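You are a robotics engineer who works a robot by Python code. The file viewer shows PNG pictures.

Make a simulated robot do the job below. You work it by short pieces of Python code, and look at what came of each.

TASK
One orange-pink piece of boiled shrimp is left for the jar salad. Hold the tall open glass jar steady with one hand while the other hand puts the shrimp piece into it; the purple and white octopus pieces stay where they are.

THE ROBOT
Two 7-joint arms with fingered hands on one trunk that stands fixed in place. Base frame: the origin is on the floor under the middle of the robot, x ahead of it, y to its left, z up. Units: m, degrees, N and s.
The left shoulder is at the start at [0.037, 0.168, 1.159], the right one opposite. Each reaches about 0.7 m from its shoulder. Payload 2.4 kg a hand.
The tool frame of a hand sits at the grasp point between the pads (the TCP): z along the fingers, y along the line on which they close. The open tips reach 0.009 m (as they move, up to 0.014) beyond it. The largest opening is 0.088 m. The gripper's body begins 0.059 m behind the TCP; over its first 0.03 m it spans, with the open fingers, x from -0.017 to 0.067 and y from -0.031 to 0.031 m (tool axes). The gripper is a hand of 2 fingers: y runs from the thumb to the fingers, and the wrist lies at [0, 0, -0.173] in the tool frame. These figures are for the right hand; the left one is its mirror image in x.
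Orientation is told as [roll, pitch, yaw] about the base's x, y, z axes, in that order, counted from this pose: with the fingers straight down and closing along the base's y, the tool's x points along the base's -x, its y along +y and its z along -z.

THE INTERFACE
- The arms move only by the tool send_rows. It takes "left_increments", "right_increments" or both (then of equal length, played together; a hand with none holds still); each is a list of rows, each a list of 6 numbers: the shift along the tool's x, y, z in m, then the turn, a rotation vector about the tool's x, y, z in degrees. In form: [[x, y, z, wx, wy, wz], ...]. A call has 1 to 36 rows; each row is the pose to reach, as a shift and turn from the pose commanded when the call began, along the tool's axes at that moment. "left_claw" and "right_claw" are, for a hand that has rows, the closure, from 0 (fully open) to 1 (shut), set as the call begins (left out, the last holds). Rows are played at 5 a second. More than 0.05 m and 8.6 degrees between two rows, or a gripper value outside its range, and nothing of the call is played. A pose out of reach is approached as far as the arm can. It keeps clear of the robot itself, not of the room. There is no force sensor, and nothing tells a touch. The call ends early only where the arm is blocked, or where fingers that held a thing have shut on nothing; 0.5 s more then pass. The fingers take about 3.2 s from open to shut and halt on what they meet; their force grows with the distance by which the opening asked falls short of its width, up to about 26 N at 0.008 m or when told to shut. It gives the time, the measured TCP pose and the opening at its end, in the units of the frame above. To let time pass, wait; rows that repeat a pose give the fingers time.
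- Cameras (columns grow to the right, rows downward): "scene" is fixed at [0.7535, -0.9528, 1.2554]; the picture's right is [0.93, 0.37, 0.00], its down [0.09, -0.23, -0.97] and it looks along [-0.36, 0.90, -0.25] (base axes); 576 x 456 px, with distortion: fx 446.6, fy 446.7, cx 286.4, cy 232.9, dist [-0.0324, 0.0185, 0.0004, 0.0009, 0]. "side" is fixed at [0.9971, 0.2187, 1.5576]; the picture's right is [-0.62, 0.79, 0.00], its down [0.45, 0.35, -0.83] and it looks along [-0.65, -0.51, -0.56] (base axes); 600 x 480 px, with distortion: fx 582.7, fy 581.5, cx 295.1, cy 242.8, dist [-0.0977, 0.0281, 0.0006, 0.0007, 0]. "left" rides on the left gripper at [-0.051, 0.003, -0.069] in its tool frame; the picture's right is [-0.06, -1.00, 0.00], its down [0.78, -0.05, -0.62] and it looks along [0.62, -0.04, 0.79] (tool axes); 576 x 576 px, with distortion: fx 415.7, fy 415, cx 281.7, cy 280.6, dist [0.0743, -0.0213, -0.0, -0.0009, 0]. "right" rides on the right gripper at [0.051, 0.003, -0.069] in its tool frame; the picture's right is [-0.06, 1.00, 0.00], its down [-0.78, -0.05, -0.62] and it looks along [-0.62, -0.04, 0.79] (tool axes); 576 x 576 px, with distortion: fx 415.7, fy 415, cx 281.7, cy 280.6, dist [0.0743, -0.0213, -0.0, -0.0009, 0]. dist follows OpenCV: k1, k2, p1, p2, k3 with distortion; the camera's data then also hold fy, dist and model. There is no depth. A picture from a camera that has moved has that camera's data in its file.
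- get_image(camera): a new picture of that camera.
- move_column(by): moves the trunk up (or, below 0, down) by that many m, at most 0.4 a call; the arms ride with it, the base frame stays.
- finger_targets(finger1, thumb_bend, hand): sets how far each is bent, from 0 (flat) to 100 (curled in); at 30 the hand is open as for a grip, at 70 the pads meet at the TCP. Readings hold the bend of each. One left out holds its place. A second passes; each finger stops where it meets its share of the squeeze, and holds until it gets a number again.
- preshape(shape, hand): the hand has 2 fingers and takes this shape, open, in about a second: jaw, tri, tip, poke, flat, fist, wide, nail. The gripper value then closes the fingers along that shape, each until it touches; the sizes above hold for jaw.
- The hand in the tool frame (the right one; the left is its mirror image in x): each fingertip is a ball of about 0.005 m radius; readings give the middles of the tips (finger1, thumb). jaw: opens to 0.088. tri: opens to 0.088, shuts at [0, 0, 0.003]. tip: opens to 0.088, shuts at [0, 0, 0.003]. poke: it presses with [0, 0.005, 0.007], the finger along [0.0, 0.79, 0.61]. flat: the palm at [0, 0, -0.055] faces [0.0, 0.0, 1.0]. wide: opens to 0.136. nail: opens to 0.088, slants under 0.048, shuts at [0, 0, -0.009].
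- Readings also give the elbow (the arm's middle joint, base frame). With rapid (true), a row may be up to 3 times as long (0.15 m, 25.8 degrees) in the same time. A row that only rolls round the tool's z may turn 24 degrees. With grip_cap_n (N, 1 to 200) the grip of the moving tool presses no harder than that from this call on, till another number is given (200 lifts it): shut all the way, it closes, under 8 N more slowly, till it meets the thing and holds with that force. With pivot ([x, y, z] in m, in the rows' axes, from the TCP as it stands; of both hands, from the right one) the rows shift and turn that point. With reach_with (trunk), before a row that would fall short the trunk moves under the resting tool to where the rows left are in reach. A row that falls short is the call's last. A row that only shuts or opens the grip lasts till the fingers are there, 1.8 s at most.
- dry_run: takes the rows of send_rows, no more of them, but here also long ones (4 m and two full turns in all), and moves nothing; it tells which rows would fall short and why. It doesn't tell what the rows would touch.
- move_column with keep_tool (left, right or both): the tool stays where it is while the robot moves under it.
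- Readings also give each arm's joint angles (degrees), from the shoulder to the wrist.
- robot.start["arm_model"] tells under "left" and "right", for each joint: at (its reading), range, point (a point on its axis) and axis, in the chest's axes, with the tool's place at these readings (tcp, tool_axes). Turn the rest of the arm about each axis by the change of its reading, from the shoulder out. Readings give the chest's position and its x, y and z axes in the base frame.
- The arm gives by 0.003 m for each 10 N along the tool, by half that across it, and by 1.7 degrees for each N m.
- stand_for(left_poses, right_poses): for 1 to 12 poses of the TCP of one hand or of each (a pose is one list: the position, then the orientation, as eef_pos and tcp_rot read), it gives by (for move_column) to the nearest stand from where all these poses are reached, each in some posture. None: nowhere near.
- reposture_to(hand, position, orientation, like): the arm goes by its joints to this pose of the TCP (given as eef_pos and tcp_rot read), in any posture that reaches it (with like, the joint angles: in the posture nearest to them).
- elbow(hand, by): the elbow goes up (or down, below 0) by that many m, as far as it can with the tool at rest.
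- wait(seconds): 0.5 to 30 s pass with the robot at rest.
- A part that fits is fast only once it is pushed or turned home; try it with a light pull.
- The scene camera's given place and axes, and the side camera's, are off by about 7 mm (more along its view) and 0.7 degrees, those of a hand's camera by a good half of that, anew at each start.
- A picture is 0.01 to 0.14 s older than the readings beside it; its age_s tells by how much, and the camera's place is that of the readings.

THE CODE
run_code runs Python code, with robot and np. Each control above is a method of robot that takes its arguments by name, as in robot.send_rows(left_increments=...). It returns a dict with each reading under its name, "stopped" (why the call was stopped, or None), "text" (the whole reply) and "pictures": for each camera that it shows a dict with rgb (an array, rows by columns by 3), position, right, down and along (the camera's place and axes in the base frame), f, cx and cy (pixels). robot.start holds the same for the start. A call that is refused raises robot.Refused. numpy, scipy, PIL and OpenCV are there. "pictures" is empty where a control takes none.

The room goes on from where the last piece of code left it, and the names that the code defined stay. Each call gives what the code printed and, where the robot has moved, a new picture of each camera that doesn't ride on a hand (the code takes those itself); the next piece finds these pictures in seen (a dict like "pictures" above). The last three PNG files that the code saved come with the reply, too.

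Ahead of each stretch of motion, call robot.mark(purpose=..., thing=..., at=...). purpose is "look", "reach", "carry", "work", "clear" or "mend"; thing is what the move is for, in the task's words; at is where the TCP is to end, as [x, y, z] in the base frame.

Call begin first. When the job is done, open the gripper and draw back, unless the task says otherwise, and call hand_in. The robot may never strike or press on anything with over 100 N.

Request:
begin()

```text
The code runs in /workdir/runs/start0.
t: 0.0
left_eef_pos: [0.3583, -0.0081, 1.2661]
left_tcp_rot: [0.1, -0.1, 0.0]
left_width: 0.0882
left_shape: jaw
left_bend: [30.0, 30.0]
left_fingertips: [[-0.0004, 0.0493, 0.0032], [0.0002, -0.0505, 0.0032]]
left_joint angles: [130.1, 10.7, -80.6, 69.7, -59.5, 115.1, -21.0]
left_elbow: [0.2542, 0.1897, 1.322]
right_eef_pos: [0.3271, -0.3116, 1.2102]
right_tcp_rot: [0.0, 0.0, 0.0]
right_width: 0.088
right_shape: jaw
right_bend: [30.0, 30.0]
right_fingertips: [[-0.0002, 0.049, 0.0038], [-0.0002, -0.0488, 0.003]]
right_joint angles: [150.5, 65.2, -114.1, 95.5, -64.2, 115.4, 121.3]
right_elbow: [0.1185, -0.4007, 1.2657]
trunk travel left (down, up): [-0.388, 0.462]
chest position: [0.0207, -0.0018, 1.1597]
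chest axes: [[0.9974, 0.0001, -0.0714], [0.0, 1.0, 0.0014], [0.0714, -0.0014, 0.9974]]
at 0 s; pictures: scene, side
```

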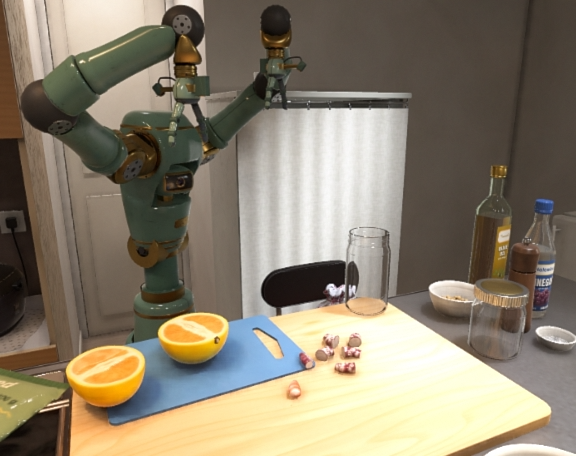

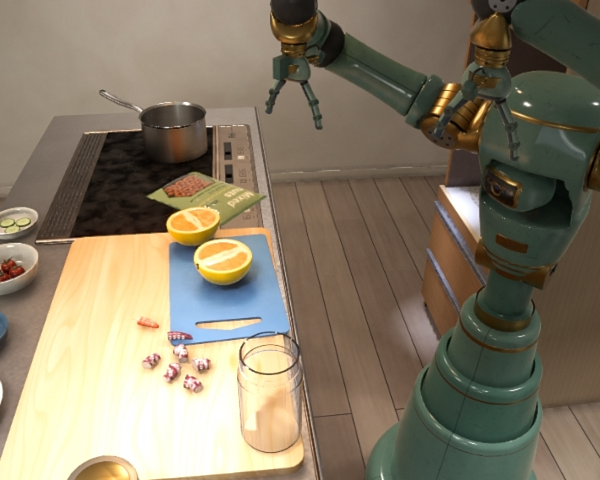

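```python
import cv2, numpy as np
from PIL import Image
print(robot.start.keys())
P=robot.start['pictures']
for k,v in P.items():
    print(k,{a:(b if a!='rgb' else b.shape) for a,b in v.items()})
print(robot.start['arm_model'])
def crop(pic,box,s,name):
    im=Image.fromarray(pic['rgb']).crop(box)
    im=im.resize((im.width*s,im.height*s),Image.BICUBIC); im.save(name)
crop(P['scene'],(260,210,420,420),5,'a.png')
crop(P['side'],(120,290,330,470),5,'b.png')
```

```text
dict_keys(['stopped', 'text', 't', 'left_eef_pos', 'left_tcp_rot', 'left_width', 'left_shape', 'left_bend', 'left_fingertips', 'left_joint angles', 'left_elbow', 'right_eef_pos', 'right_tcp_rot', 'right_width', 'right_shape', 'right_bend', 'right_fingertips', 'right_joint angles', 'right_elbow', 'trunk travel left (down, up)', 'chest position', 'chest axes', 'pictures', 'arm_model'])
scene {'position': array([ 0.7535, -0.9528,  1.2554]), 'right': array([0.928 , 0.3727, 0.    ]), 'down': array([ 0.0919, -0.2287, -0.9691]), 'along': array([-0.3612,  0.8993, -0.2465]), 'f': 446.6, 'cx': 286.4, 'cy': 232.9, 'fy': 446.7, 'dist': array([-0.0324,  0.0185,  0.0004,  0.0009,  0.    ]), 'model': 'radial', 'age_s': 0.119, 'rgb': (456, 576, 3)}
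right {'position': array([ 0.2749, -0.3082,  1.2777]), 'right': array([0.0628, 0.9981, 0.0031]), 'down': array([ 0.7844, -0.0512,  0.6181]), 'along': array([ 0.6171, -0.0365, -0.7861]), 'f': 415.7, 'cx': 281.7, 'cy': 280.6, 'fy': 415.0, 'dist': array([ 0.0743, -0.0213, -0.    , -0.0009,  0.    ]), 'model': 'radial', 'age_s': 0.114, 'rgb': (576, 576, 3)}
left {'position': array([ 0.4075, -0.0045,  1.3351]), 'right': array([ 0.0632, -0.998 , -0.0025]), 'down': array([-0.7827, -0.0511,  0.6202]), 'along': array([-0.6192, -0.0372, -0.7844]), 'f': 415.7, 'cx': 281.7, 'cy': 280.6, 'fy': 415.0, 'dist': array([ 0.0743, -0.0213, -0.    , -0.0009,  0.    ]), 'model': 'radial', 'age_s': 0.127, 'rgb': (576, 576, 3)}
side {'position': array([0.9971, 0.2187, 1.5576]), 'right': array([-0.616 ,  0.7878,  0.    ]), 'down': array([ 0.445 ,  0.3479, -0.8252]), 'along': array([-0.6501, -0.5083, -0.5649]), 'f': 582.7, 'cx': 295.1, 'cy': 242.8, 'fy': 581.5, 'dist': array([-0.0977,  0.0281,  0.0006,  0.0007,  0.    ]), 'model': 'radial', 'age_s': 0.109, 'rgb': (480, 600, 3)}
{'left': {'at': [130.07, 10.72, -80.64, 69.75, -59.51, 115.11, -21.01], 'range': [[-66.0, 170.0], [-23.0, 147.0], [-147.0, 147.0], [2.0, 144.0], [-164.0, 164.0], [-115.0, 115.0], [-172.0, 172.0]], 'point': [[0.0163, 0.1053, 0.0001], [0.0164, 0.1694, 0.0], [0.0772, 0.1846, 0.0515], [0.2201, 0.1933, 0.1783], [0.2624, 0.1399, 0.2281], [0.3121, -0.0034, 0.3043], [0.3161, -0.0035, 0.2494]], 'axis': [[-0.0001, -1.0, 0.0014], [-0.6462, 0.0011, 0.7632], [-0.7499, -0.1868, -0.6346], [0.6606, -0.1608, -0.7333], [-0.2924, 0.8445, -0.4486], [0.931, 0.3586, 0.0682], [-0.0737, 0.0017, 0.9973]], 'slides': [False, False, False, False, False, False, False], 'tcp': [0.3248, -0.0037, 0.1317], 'tool_axes': [[-0.9973, -0.0001, -0.0737], [0.0,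 1.0, -0.0017], [0.0737, -0.0017, -0.9973]]}, 'right': {'at': [150.5, 65.16, -114.09, 95.51, -64.22, 115.39, 121.29], 'range': [[-66.0, 170.0], [-23.0, 147.0], [-147.0, 147.0], [2.0, 144.0], [-164.0, 164.0], [-115.0, 115.0], [-172.0, 172.0]], 'point': [[0.0163, -0.1021, 0.0004], [0.0163, -0.1662, 0.0004], [0.033, -0.2398, 0.0303], [0.0929, -0.4009, 0.1142], [0.1595, -0.3872, 0.1642], [0.2848, -0.3075, 0.2464], [0.2889, -0.3076, 0.1916]], 'axis': [[-0.0001, -1.0, 0.0014], [0.8719, -0.0008, -0.4898], [0.2057, -0.907, 0.3675], [-0.6145, 0.1726, 0.7698], [0.7384, 0.4695, 0.4841], [-0.5175, 0.8547, -0.0397], [0.074, -0.0015, -0.9973]], 'slides': [False, False, False, False, False, False, False], 'tcp': [0.2976, -0.3077, 0.0738], 'tool_axes': [[-0.9973, 0.0003, -0.074], [0.0004, 1.0, -0.0015], [0.074, -0.0015, -0.9973]]}}
at 0 s; pictures: a.png, b.png
```

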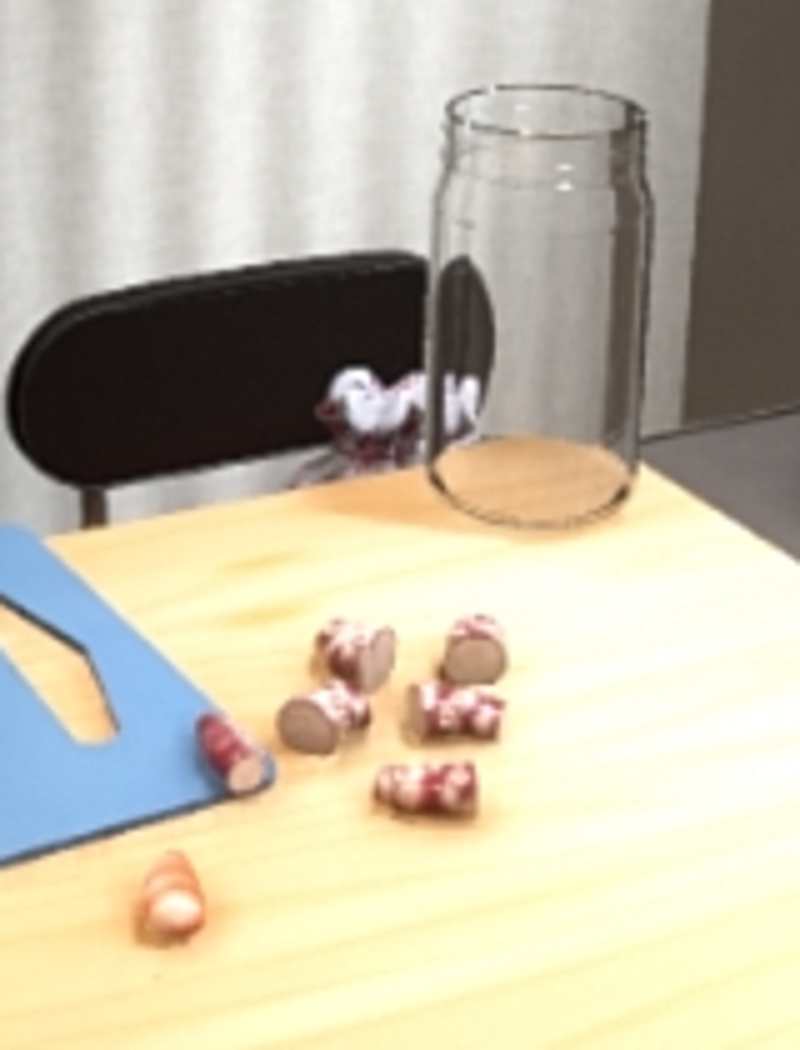

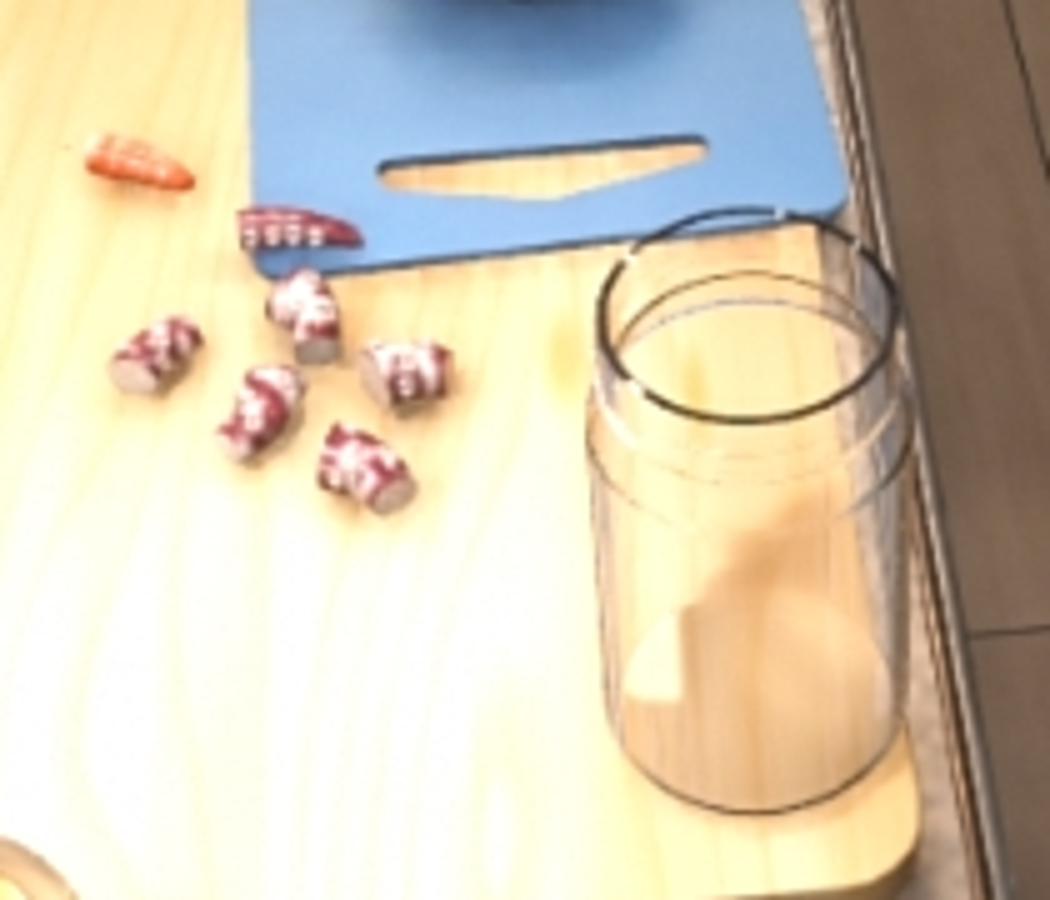

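```python
def K(p): return np.array([[p['f'],0,p['cx']],[0,p['fy'],p['cy']],[0,0,1.]])
def Rm(p): return np.array([p['right'],p['down'],p['along']])
def ray(p,uv):
    n=cv2.undistortPoints(np.array([[uv]],float),K(p),p['dist'])[0,0]
    d=Rm(p).T@np.array([n[0],n[1],1.]); return p['position'],d/np.linalg.norm(d)
def proj(p,X):
    X=np.atleast_2d(np.array(X,float)); c=(X-p['position'])@Rm(p).T
    return cv2.projectPoints(c,np.zeros(3),np.zeros(3),K(p),p['dist'])[0][:,0]
def tri(obs):
    A=np.zeros((3,3));b=np.zeros(3);rs=[]
    for p,uv in obs:
        o,d=ray(p,uv);M=np.eye(3)-np.outer(d,d);A+=M;b+=M@o;rs.append((o,M))
    X=np.linalg.solve(A,b);return X.round(4),[round(float(np.linalg.norm(M@(X-o))),4) for o,M in rs]
def onz(p,uv,z):
    o,d=ray(p,uv);return (o+d*(z-o[2])/d[2]).round(4)
S,D=P['scene'],P['side']
a=lambda x,y:(260+(x+.5)/5-.5,210+(y+.5)/5-.5)
b=lambda x,y:(120+(x+.5)/5-.5,290+(y+.5)/5-.5)
print('shrimp',tri([(S,a(173,897)),(D,b(135,163))]))
print('shrimp thick',tri([(S,a(175,915)),(D,b(92,155))]))
print('shrimp tip',tri([(S,a(174,857)),(D,b(192,182))]))
print('rim',tri([(S,a(546,111)),(D,b(749,316))]))
print('bottom',tri([(S,a(533,480)),(D,b(757,700))]))
print('oct',tri([(S,a(427,788)),(D,b(157,355))]))
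print('oct',tri([(S,a(475,650)),(D,b(365,468))]))
print('oct tip',tri([(S,a(230,752)),(D,b(295,228))]))
print('blue corner',tri([(S,a(272,780)),(D,b(262,275))]))
Image.fromarray(P['left']['rgb']).save('l.png');Image.fromarray(P['right']['rgb']).save('r.png')
```

```text
shrimp (array([ 0.5643, -0.4392,  0.8873]), [0.0063, 0.0063])
shrimp thick (array([ 0.571 , -0.4519,  0.8901]), [0.0078, 0.0078])
shrimp tip (array([ 0.5568, -0.4183,  0.8855]), [0.0067, 0.0067])
rim (array([ 0.5994, -0.1268,  1.0413]), [0.01, 0.01])
bottom (array([ 0.6015, -0.1265,  0.8907]), [0.0097, 0.0097])
oct (array([ 0.6186, -0.3615,  0.8892]), [0.0083, 0.0083])
oct (array([ 0.6118, -0.2738,  0.8912]), [0.0079, 0.0079])
oct tip (array([ 0.5554, -0.3676,  0.8922]), [0.006, 0.006])
blue corner (array([ 0.5705, -0.3669,  0.8844]), [0.0078, 0.0078])
at 0 s; pictures: l.png, r.png
```

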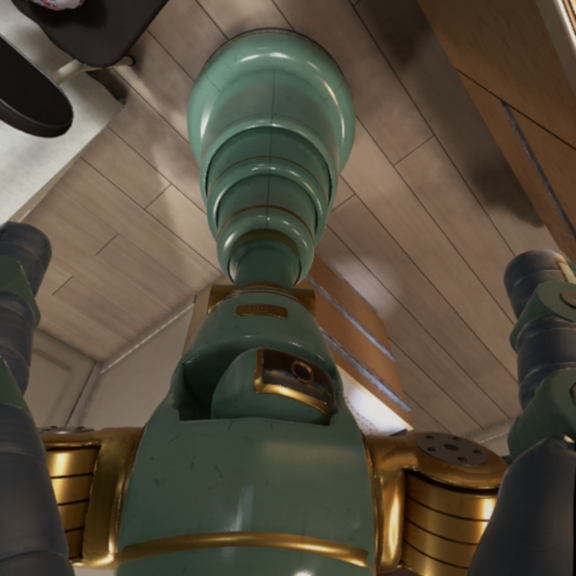

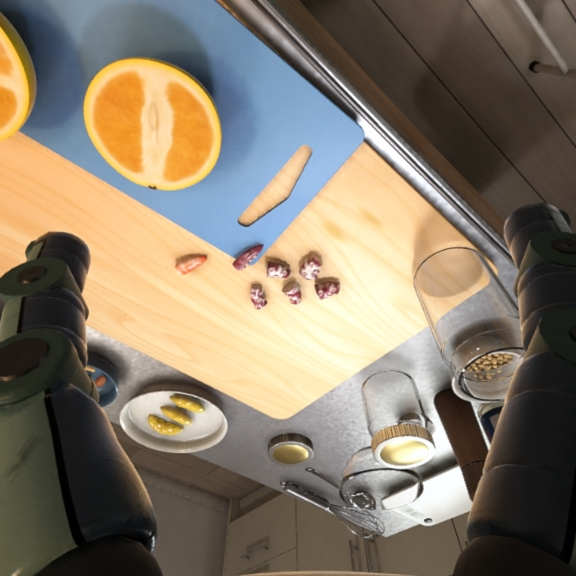

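```python
R0=P['right']
crop(R0,(160,120,380,330),5,'a.png')
crop(R0,(390,210,550,430),5,'b.png')
crop(D,(250,50,550,180),4,'c.png')
```

```text
at 0 s; pictures: a.png, b.png, c.png
```

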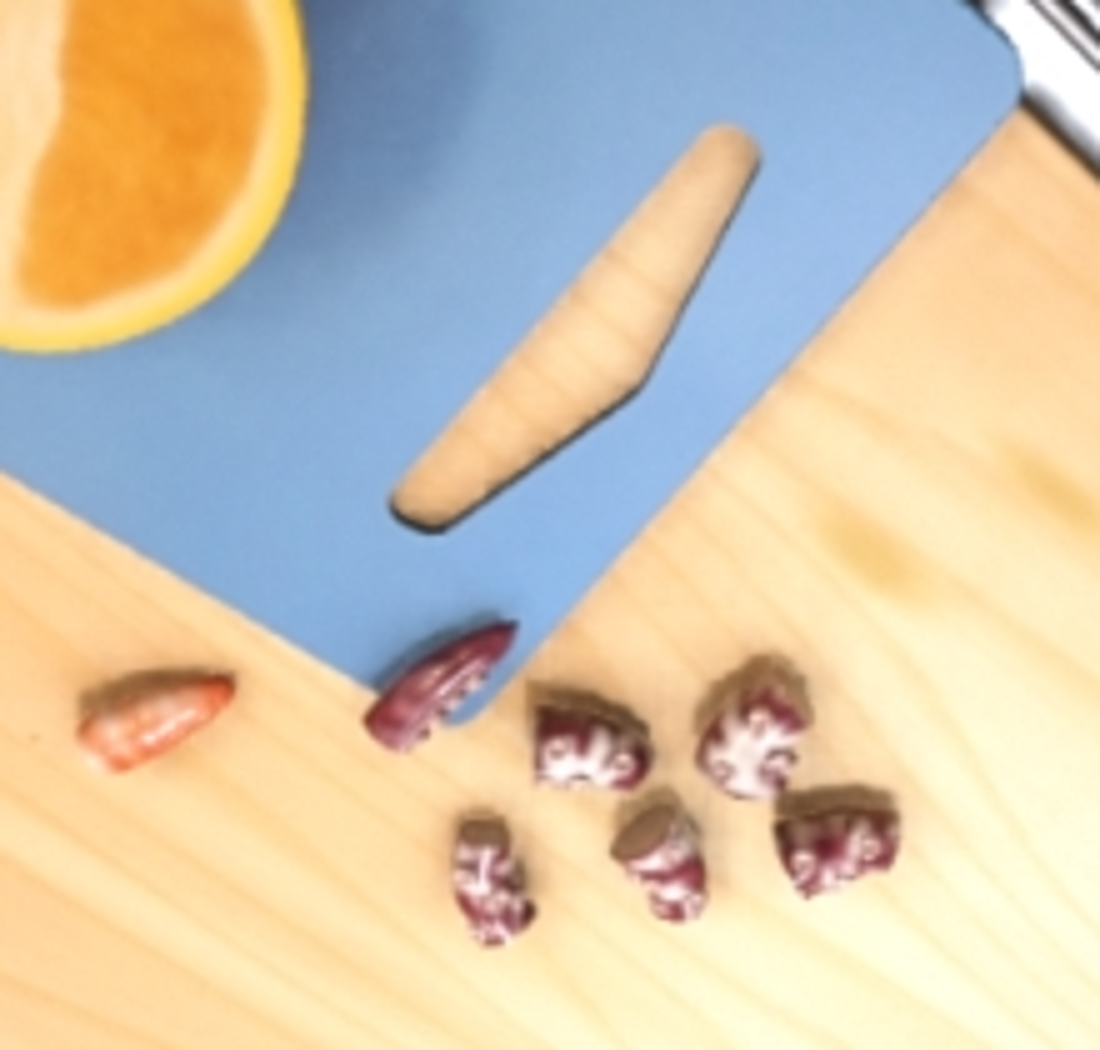

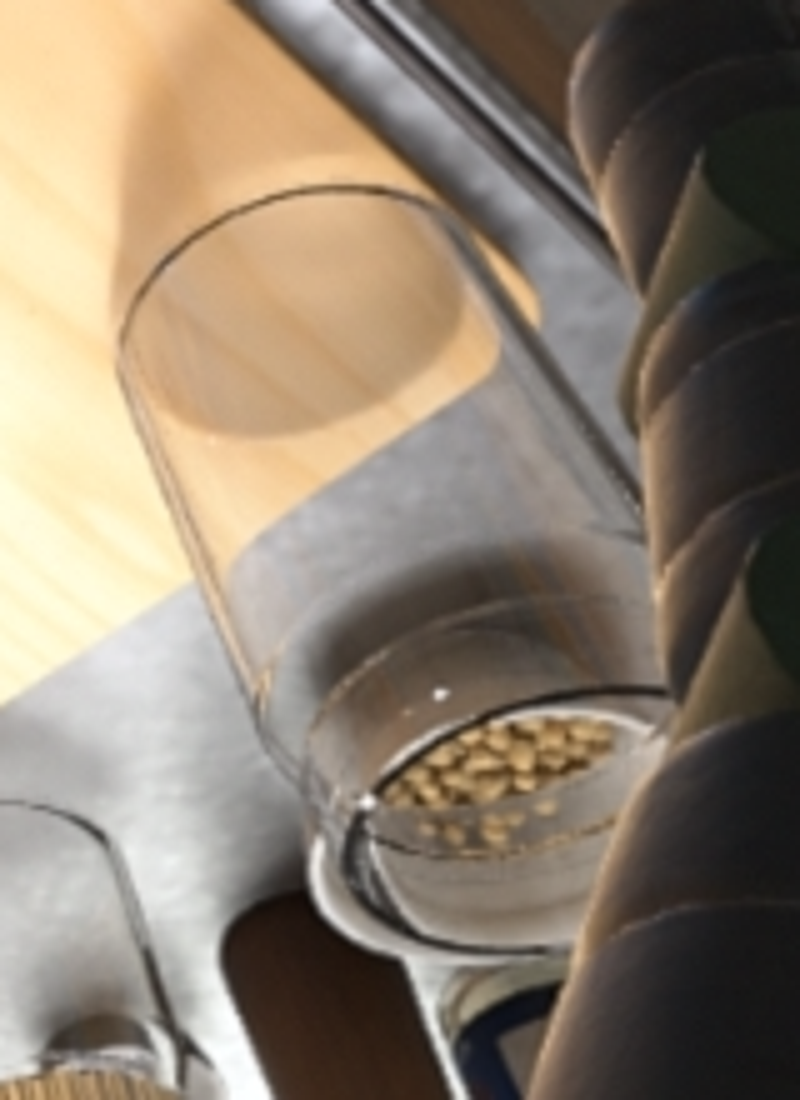

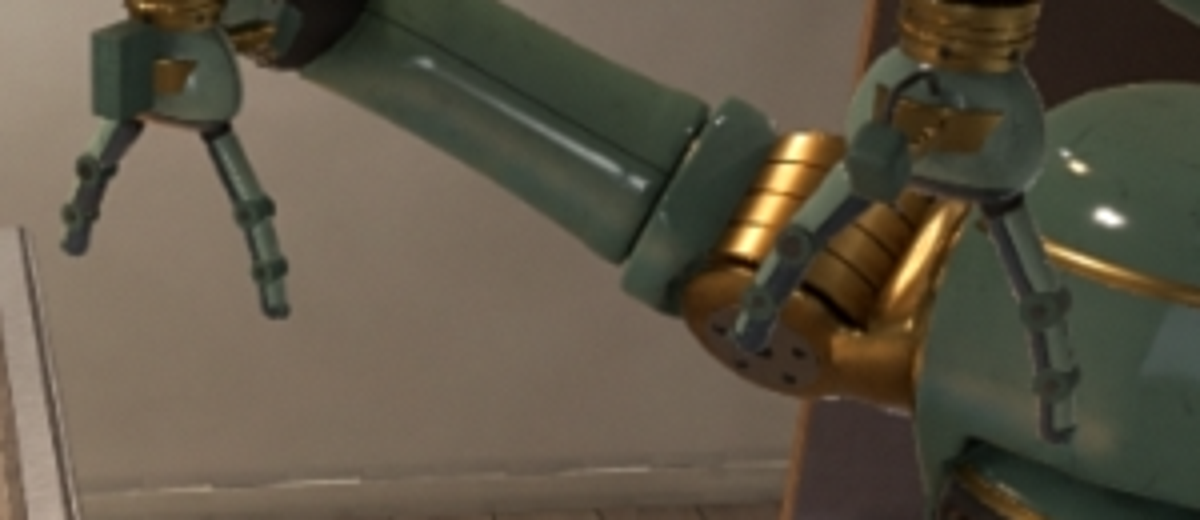

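```python
crop(S,(150,60,310,160),6,'a.png')
crop(S,(40,290,340,456),4,'b.png')
crop(S,(330,150,576,456),4,'c.png')
```

```text
at 0 s; pictures: a.png, b.png, c.png
```

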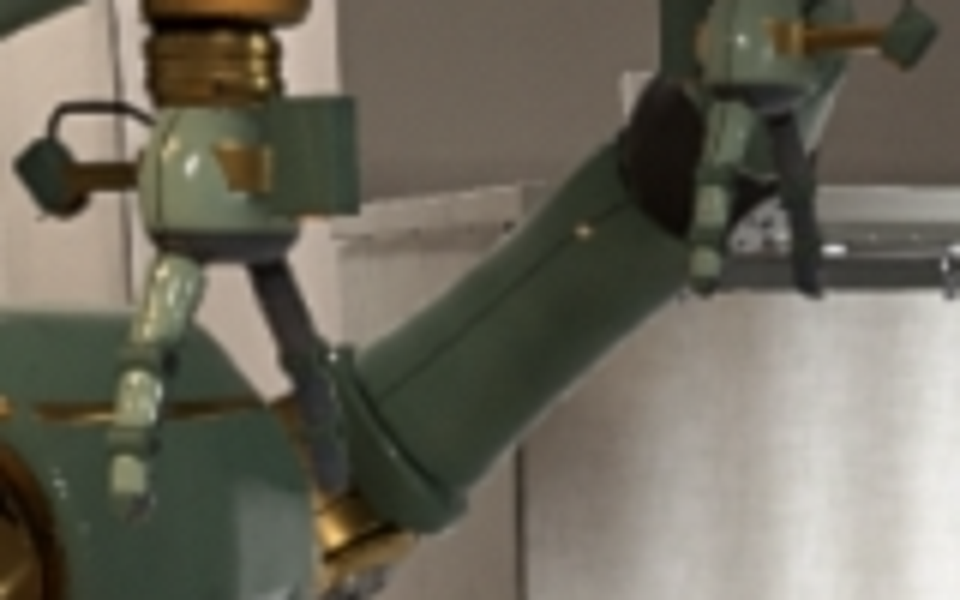

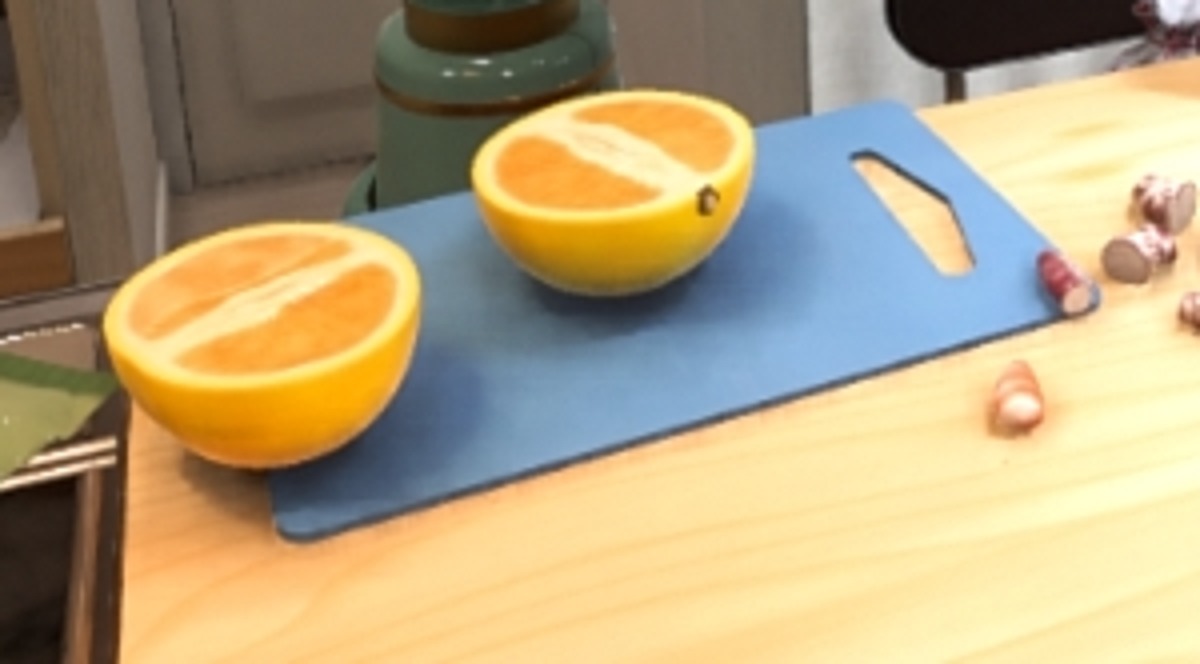

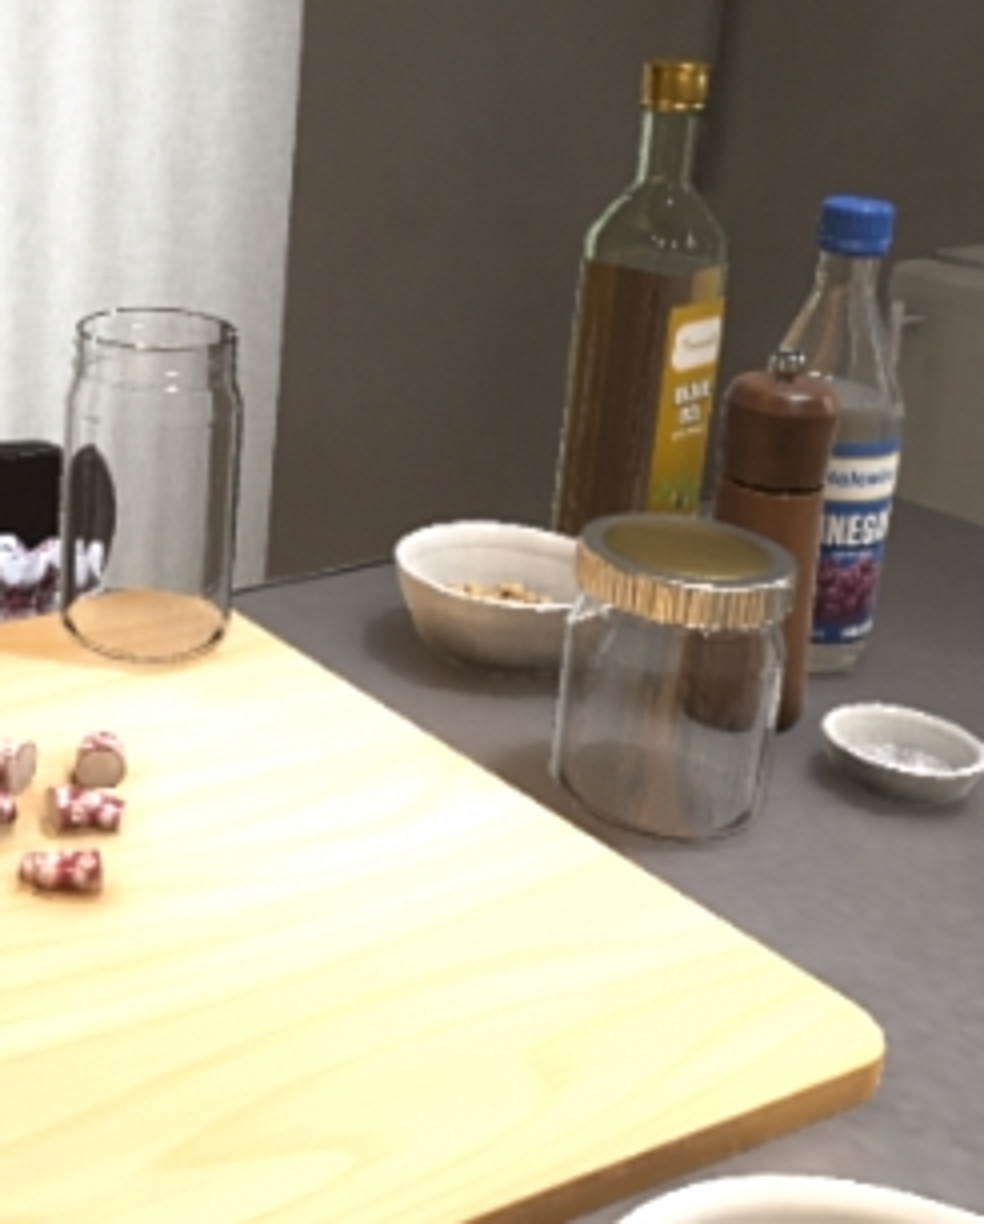

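```python
from scipy.optimize import least_squares
from scipy.spatial.transform import Rotation as Ro
def cr(x0,y0,s): return lambda x,y:(x0+(x+.5)/s-.5,y0+(y+.5)/s-.5)
r=cr(160,120,5); sb=cr(40,290,4); dc=cr(250,50,4); sa=cr(150,60,6); rj=cr(390,210,5); sc=cr(330,150,4)
R00=np.diag([-1.,1,-1])
def toolR(rot): return Ro.from_euler('xyz',rot,degrees=True).as_matrix()@R00
def rpy(R): return Ro.from_matrix(R@R00.T).as_euler('xyz',degrees=True)
def tips(st,h): return np.array(st[h+'_eef_pos'])+np.array(st[h+'_fingertips'])@toolR(st[h+'_tcp_rot']).T
st=robot.start
pts={
'shr_tip':dict(D=b(194,183),R=r(236,685)),
'shr_thick':dict(S=a(175,913),D=b(90,152),R=r(93,752)),
'octtip':dict(D=b(363,240),R=r(517,625)),
'apex':dict(S=sb(950,198),D=b(553,201),R=r(643,385)),
'slot1':dict(S=sb(958,275),D=b(378,172),R=r(408,523)),
'slot2':dict(S=sb(860,152),D=b(709,143),R=r(745,132)),
'stem':dict(S=sb(707,200),D=(197,268),R=(152,187)),
'o1':dict(S=a(427,788),D=b(157,355),R=r(492,880)),
'o2':dict(S=a(475,650),D=b(365,468),R=r(838,848)),
'o3':dict(S=a(457,711),D=b(262,412),R=r(662,862)),
'o4':dict(S=a(323,717),D=b(305,315),R=r(590,745)),
'o5':dict(S=a(355,655),D=b(407,375),R=r(752,738)),
'speck':dict(S=a(157,977),D=b(69,149),R=r(36,737)),
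'rim':dict(S=a(546,111),D=b(749,316)),
}
tr,tl=tips(st,'right'),tips(st,'left')
known=[('D',tr[1],dc(75,243)),('D',tr[0],dc(277,308)),('D',tl[1],dc(750,338)),('D',tl[0],dc(1057,428)),
('S',tr[1],sa(133,503)),('S',tr[0],sa(335,482)),('S',tl[1],sa(705,282)),('S',tl[0],sa(808,285))]
C0=dict(S=S,D=D,R=R0)
def adj(p,v):
    q=dict(p);M=Ro.from_rotvec(np.radians(v[3:])).as_matrix()@Rm(p)
    q['position']=p['position']+Rm(p).T@v[:3];q['right'],q['down'],q['along']=M;return q
names=list(pts)
def unp(x): return {k:adj(C0[k],x[6*i:6*i+6]) for i,k in enumerate('SDR')},x[18:].reshape(-1,3)
def res(x):
    C,X=unp(x);o=[]
    for n,p in zip(names,X):
        for k,uv in pts[n].items(): o+=list((proj(C[k],p)[0]-uv)/0.6)
    for k,p,uv in known:o+=list((proj(C[k],p)[0]-uv)/1.0)
    sg=np.array([.005,.005,.008,.5,.5,.5])
    o+=list(x[:6]/sg)+list(x[6:12]/sg)+list(x[12:18]/sg/.55)
    return np.array(o)
x0=np.r_[np.zeros(18),np.concatenate([tri([(C0[k],uv) for k,uv in pts[n].items()])[0] for n in names])]
sol=least_squares(res,x0,x_scale='jac');C,X=unp(sol.x)
np.set_printoptions(precision=4,suppress=True,linewidth=150)
print(sol.x[:18].reshape(3,6),sol.cost);print(sol.fun.round(1))
cov=np.linalg.inv(sol.jac.T@sol.jac)
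for i,(n,p) in enumerate(zip(names,X)):print(n,p,np.sqrt(np.diag(cov))[18+3*i:21+3*i])
```

```text
[[ 0.0042  0.005  -0.0044  0.8462 -0.0678 -0.3982]
 [-0.0009  0.0006  0.0066 -0.0608 -0.123   0.6211]
 [-0.0024  0.0024  0.0015  0.2974  0.4049 -0.0992]] 28.15220739613409
[ 0.5  0.3 -0.3  0.2  0.3  0.6  1.  -0.5 -0.1  0.5  0.4  0.2 -0.3  0.2 -1.1  0.3  0.1  0.3  0.3  0.6  0.9 -1.1  0.2  0.9 -1.  -0.6 -0.9 -0.3 -0.3
  0.6  0.2  0.2  0.5  1.  -0.9 -2.3  0.9 -0.4  0.6  0.1  0.5 -0.3 -0.2 -0.1 -0.2 -0.9 -0.6  0.5 -0.2 -0.5 -1.2  0.7 -0.8 -0.2  1.   0.5  0.5 -0.3
  2.2  1.  -1.6  0.8  0.4  0.  -1.4 -0.8  0.9 -0.9 -0.2 -0.4 -0.6  0.5 -0.1 -0.3  0.5  0.4  0.2 -0.4  0.   0.3 -0.9 -0.  -0.2 -0.2  0.2  0.3 -0.1
 -0.7 -0.6 -0.3  0.1  0.7  0.7  0.4  0.8  1.  -0.5  1.7 -0.1 -0.8 -0.2  0.1  0.8 -0.1 -0.2  1.2 -0.9  0.9  0.4  1.1  1.5 -0.4]
shr_tip [ 0.5556 -0.4195  0.8743] [0.002  0.0021 0.0023]
shr_thick [ 0.5699 -0.4556  0.8789] [0.0019 0.0021 0.0021]
octtip [ 0.5407 -0.3511  0.8779] [0.0019 0.0019 0.0022]
apex [ 0.4843 -0.3184  0.8741] [0.0018 0.0018 0.002 ]
slot1 [ 0.5131 -0.3734  0.8752] [0.0019 0.0019 0.002 ]
slot2 [ 0.4306 -0.2954  0.8758] [0.0018 0.0017 0.0019]
stem [ 0.44   -0.4402  0.9256] [0.0017 0.0019 0.0018]
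o1 [ 0.618  -0.3651  0.8766] [0.002  0.002  0.0021]
o2 [ 0.6113 -0.2775  0.8786] [0.002  0.0019 0.0021]
o3 [ 0.6147 -0.3207  0.8776] [0.002  0.002  0.0021]
o4 [ 0.5766 -0.338   0.878 ] [0.0019 0.0019 0.0021]
o5 [ 0.5753 -0.2972  0.8787] [0.0019 0.0019 0.002 ]
speck [ 0.5702 -0.4713  0.8701] [0.002  0.0021 0.0021]
rim [ 0.5996 -0.13    1.029 ] [0.0018 0.0017 0.0017]
at 0 s; pictures: none, as the robot has not moved
```

```python
Sc,Dc,Rc=C['S'],C['D'],C['R']
def circ(c,rad,z,n=72):
    t=np.linspace(0,2*np.pi,n);return np.c_[c[0]+rad*np.cos(t),c[1]+rad*np.sin(t),np.full(n,z)]
def overlay(p,box,s,curves,name):
    im=np.array(Image.fromarray(p['rgb']).crop(box).resize(((box[2]-box[0])*s,(box[3]-box[1])*s),Image.BICUBIC))
    for c in curves:
        for u in proj(p,c):
            cv2.circle(im,(int((u[0]-box[0]+.5)*s),int((u[1]-box[1]+.5)*s)),2,(0,255,0),-1)
    Image.fromarray(im).save(name)
# silhouette distances
def sd(p,uv,c):
    o,d=ray(p,uv);n=np.array([-d[1],d[0]]);n/=np.linalg.norm(n);return n@(np.array(c)-o[:2])
jc=[.5996,-.130]
sil=[(Sc,a(433,250)),(Sc,a(427,440)),(Sc,a(653,230)),(Sc,a(640,440)),(Dc,b(587,450)),(Dc,b(603,690)),(Dc,b(915,440)),(Dc,b(908,690)),(Rc,rj(118,365)),(Rc,rj(255,725)),(Rc,rj(480,245)),(Rc,rj(635,480))]
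print([round(sd(p,u,jc),4) for p,u in sil])
f=least_squares(lambda x:[abs(sd(p,u,x[:2]))-x[2] for p,u in sil],jc+[.04]);print(f.x,f.fun)
print('rim',[round(sd(p,u,jc),4) for p,u in [(Sc,a(445,112)),(Sc,a(648,112)),(Dc,b(596,320)),(Dc,b(902,315))]])
jc=f.x[:2]
cv=[circ(jc,.039,1.029),circ(jc,f.x[2],.995),circ(jc,f.x[2],.88)]
overlay(Sc,(320,210,420,330),8,cv,'a.png');overlay(Dc,(220,320,330,470),7,cv,'b.png');overlay(Rc,(390,210,550,430),5,cv,'c.png')
for n,uv,z in [('bowl',sc(505,650),.85),('oil',sc(635,590),.85),('mill',sc(745,705),.85),('jar2',sc(660,790),.85),('vinegar',sc(810,650),.85),('counter edge',sc(235,592),.85),('counter edge',sc(395,560),.85)]:print(n,onz(Sc,uv,z))
for uv in [(303,465),(270,229),(75,238),(320,478),(255,110)]:print(onz(Dc,uv,.87))
print(onz(Dc,(223,255),.927),onz(Dc,(193,220),.927))
print('chair',tri([(Sc,(264,285)),(P['left'],(70,125))]), tri([(Sc,(335,292)),(P['left'],(60,0))]))
```

```text
[np.float64(-0.042), np.float64(-0.0421), np.float64(0.0419), np.float64(0.0416), np.float64(-0.0429), np.float64(-0.0433), np.float64(0.0422), np.float64(0.042), np.float64(0.0428), np.float64(0.0441), np.float64(-0.0413), np.float64(-0.0409)]
[ 0.5996 -0.131   0.0423] [-0.0005 -0.0004 -0.0002 -0.0006 -0.0001  0.0004  0.0008  0.0006 -0.0004  0.0009 -0.0001 -0.0005]
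rim [np.float64(-0.039), np.float64(0.0376), np.float64(-0.0384), np.float64(0.0382)]
bowl [ 0.77   -0.0391  0.85  ]
oil [0.8358 0.0688 0.85  ]
mill [ 0.8808 -0.0638  0.85  ]
jar2 [ 0.8383 -0.1668  0.85  ]
vinegar [0.9179 0.0163 0.85  ]
counter edge [ 0.6266 -0.0126  0.85  ]
counter edge [0.7063 0.0673 0.85  ]
[ 0.614  -0.0623  0.87  ]
[ 0.1965 -0.474   0.87  ]
[ 0.4842 -0.773   0.87  ]
[ 0.6159 -0.0326  0.87  ]
[-0.2994 -0.9571  0.87  ]
[ 0.3852 -0.4267  0.927 ] [ 0.3357 -0.5592  0.927 ]
chair (array([0.1786, 0.294 , 0.7022]), [0.0004, 0.0004]) (array([0.3779, 0.2708, 0.7184]), [0.0466, 0.0466])
at 0 s; pictures: a.png, b.png, c.png
```

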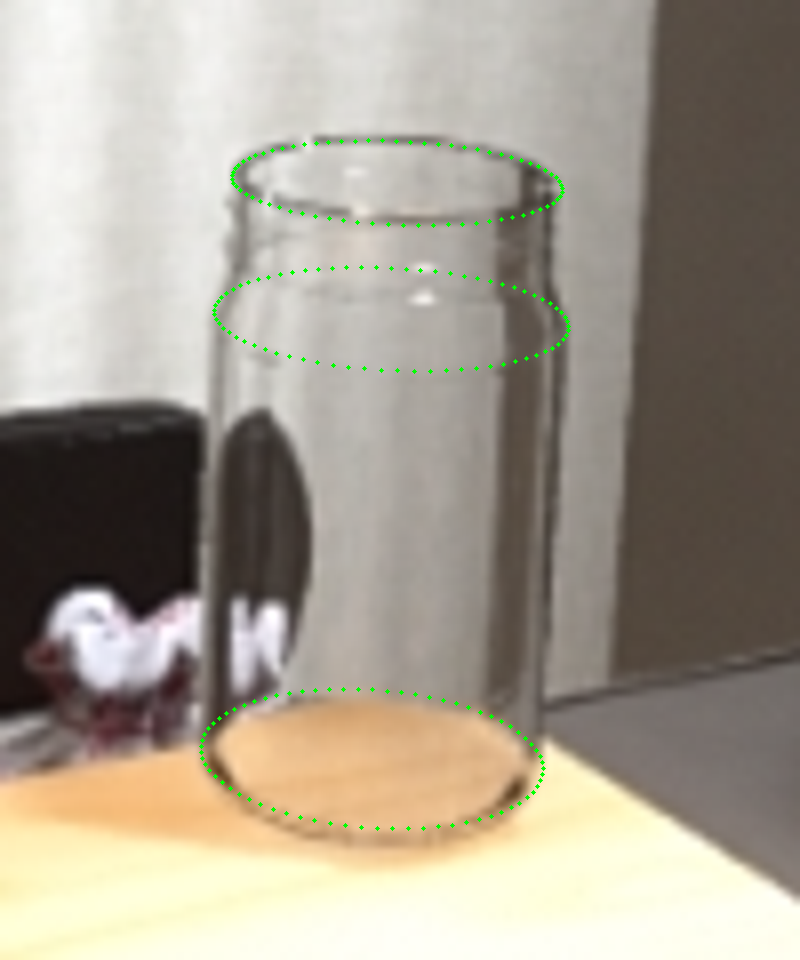

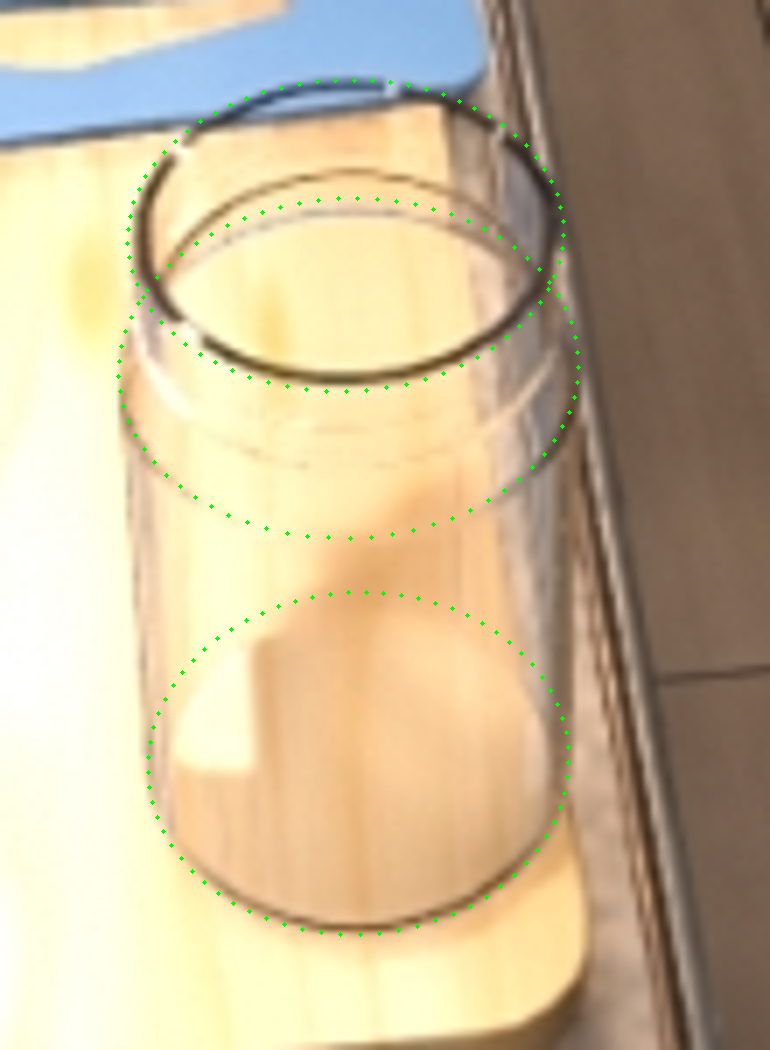

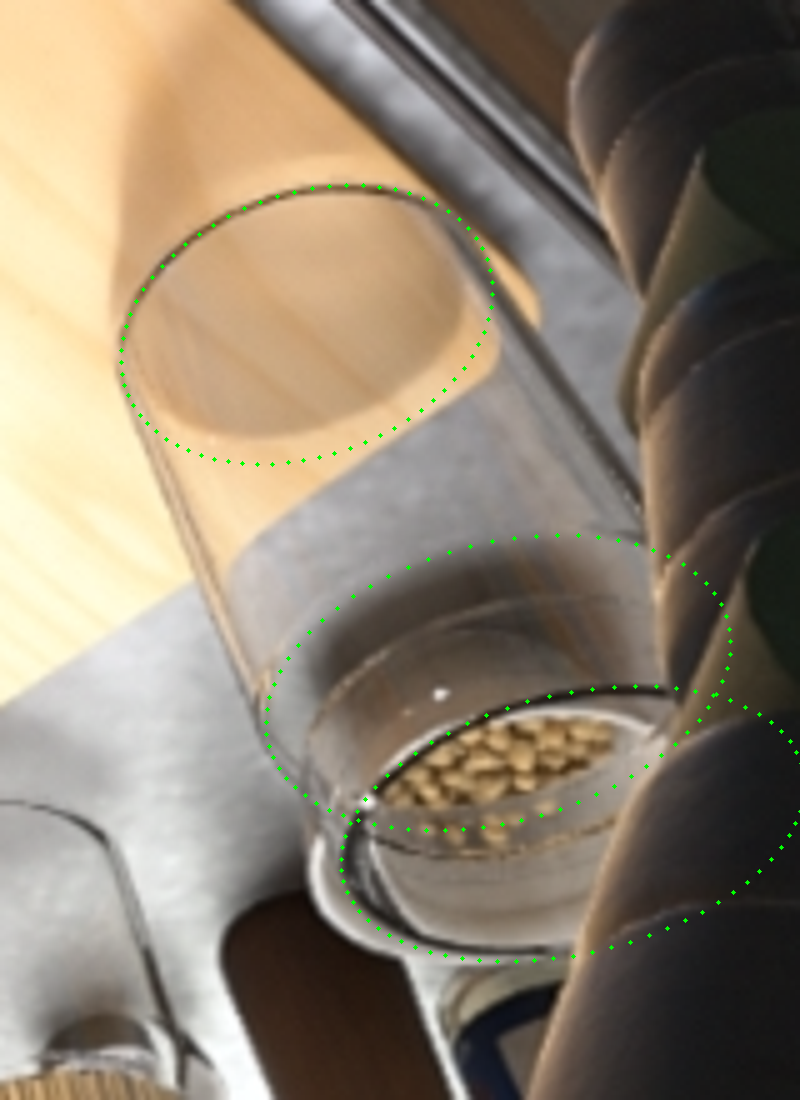

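```python
def intool(st,h,X): return (np.array(X)-st[h+'_eef_pos'])@toolR(st[h+'_tcp_rot'])
def onplane(p,uv,pt,n):
    o,d=ray(p,uv);return o+d*((np.array(pt)-o)@n)/(d@n)
for h,l in [('right',[(213,135),(255,212),(270,270),(277,308),(125,125),(88,168),(75,213),(75,243)]),('left',[(1003,205),(1045,310),(1057,385),(1057,428),(795,245),(762,305),(750,338)])]:
    for u in l: print(h,intool(st,h,onplane(Dc,dc(*u),st[h+'_eef_pos'],np.array([1.,0,0]))))
for u in [(357,98),(357,213),(272,100),(272,213),(15,165),(60,215),(150,60),(280,60)]:
    print('box',u,intool(st,'right',onplane(Sc,sa(*u),st['right_eef_pos'],np.array([0,1.,0]))))
def pose(az,tilt,hand,roll=0):
    # fingers point toward azimuth az, tilt from straight down; camera on top
    A,T=np.radians([az,tilt]);hv=np.array([np.cos(A),np.sin(A),0])
    z=hv*np.sin(T)+np.array([0,0,-np.cos(T)]);up=hv*np.cos(T)+np.array([0,0,np.sin(T)])
    x=up if hand=='right' else -up
    R=np.c_[x,np.cross(z,x),z]
    return Ro.from_rotvec(hv*np.radians(roll)).as_matrix()@R
AM=st['arm_model']
def fk(h,q,chest):
    m=AM[h];R=np.eye(3);t=np.zeros(3);pts=[]
    for i in range(7):
        p=np.array(m['point'][i]);Ri=Ro.from_rotvec(np.array(m['axis'][i])*np.radians(q[i]-m['at'][i])).as_matrix()
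        pts.append(R@p+t);t=t+R@(p-Ri@p);R=R@Ri
    cp,cR=chest
    return cp+cR@(R@m['tcp']+t),cR@R@np.array(m['tool_axes']).T,cp+np.array(pts)@cR.T
def chest(st,dz=0): return np.array(st['chest position'])+[0,0,dz],np.array(st['chest axes']).T
print(fk('right',st['right_joint angles'],chest(st)))
sh=np.array([.5645,-.442,.877])
for az,t,ro in [(-68,30,0),(-68,35,0),(-68,40,0),(-68,45,0),(-68,50,0),(-60,35,0),(-60,40,0),(-60,45,0),(-65,30,10),(-65,35,8),(-65,40,8)]:
    R=pose(az,t,'right',ro);w=sh-R[:,2]*.173
    print(az,t,ro,w,np.linalg.norm(w[:2]-[.037,-.168]).round(3),robot.stand_for(right_poses=[list(sh)+list(rpy(R))])['text'])
for az,t in [(-30,90),(-30,80),(-40,80),(-45,80),(-50,80),(-40,70)]:
    R=pose(az,t,'left');p=np.r_[jc,.945];w=p-R[:,2]*.173
    print(az,t,w,np.linalg.norm(w[:2]-[.037,.168]).round(3),robot.stand_for(left_poses=[list(p)+list(rpy(R))])['text'])
```

```text
right [-0.      0.0189 -0.0567]
right [-0.      0.0391 -0.0316]
right [ 0.      0.0468 -0.0107]
right [-0.      0.0506  0.0035]
right [-0.     -0.0231 -0.0514]
right [-0.     -0.0418 -0.0301]
right [-0.     -0.0488 -0.01  ]
right [-0.     -0.049   0.0026]
left [-0.0001  0.02   -0.0576]
left [-0.0001  0.0381 -0.0307]
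left [-0.      0.0461 -0.0097]
left [0.     0.0489 0.0031]
left [-0.0001 -0.0401 -0.0298]
left [-0.     -0.0477 -0.0083]
left [ 0.     -0.05    0.0034]
box (357, 98) [-0.0444  0.     -0.0986]
box (357, 213) [-0.0428  0.     -0.0695]
box (272, 100) [-0.0181  0.     -0.0991]
box (272, 213) [-0.0163  0.     -0.0701]
box (15, 165) [ 0.0672  0.     -0.085 ]
box (60, 215) [ 0.0532 -0.     -0.0712]
box (150, 60) [ 0.0199 -0.     -0.1108]
box (280, 60) [-0.0213  0.     -0.1091]
(array([ 0.3227, -0.3097,  1.2115]), array([[-1.    ,  0.0009,  0.0022],
       [ 0.0009,  1.    ,  0.0007],
       [-0.0022,  0.0007, -1.    ]]), array([[ 0.037 , -0.1039,  1.1588],
       [ 0.037 , -0.168 ,  1.1587],
       [ 0.0557, -0.2417,  1.1872],
       [ 0.1214, -0.4029,  1.2663],
       [ 0.1914, -0.3894,  1.3114],
       [ 0.3223, -0.3099,  1.3846],
       [ 0.3225, -0.3099,  1.3296]]))
-68 30 0 [ 0.5321 -0.3618  1.0268] 0.532 by: None
-68 35 0 [ 0.5273 -0.35    1.0187] 0.523 by: None
-68 40 0 [ 0.5228 -0.3389  1.0095] 0.515 by: -0.2
-68 45 0 [ 0.5187 -0.3286  0.9993] 0.508 by: -0.2
-68 50 0 [ 0.5149 -0.3191  0.9882] 0.501 by: -0.2
-60 35 0 [ 0.5149 -0.3561  1.0187] 0.514 by: -0.2
-60 40 0 [ 0.5089 -0.3457  1.0095] 0.504 by: -0.2
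-60 45 0 [ 0.5033 -0.3361  0.9993] 0.496 by: -0.2
-65 30 10 [ 0.5044 -0.3746  1.0245] 0.511 by: -0.2
-65 35 8 [ 0.5047 -0.3604  1.0173] 0.506 by: -0.2
-65 40 8 [ 0.5008 -0.349   1.0082] 0.498 by: -0.2
solution.py:74: UserWarning: Gimbal lock detected. Setting third angle to zero since it is not possible to uniquely determine all angles.
-30 90 [ 0.4498 -0.0445  0.945 ] 0.464 by: -0.3
-30 80 [ 0.4521 -0.0458  0.975 ] 0.467 by: -0.2
-40 80 [ 0.4691 -0.0215  0.975 ] 0.472 by: -0.2
-45 80 [ 0.4792 -0.0105  0.975 ] 0.477 by: -0.3
-50 80 [ 0.4901 -0.0005  0.975 ] 0.483 by: -0.3
-40 70 [ 0.4751 -0.0265  1.0042] 0.479 by: -0.2
at 0 s; pictures: scene, side
```

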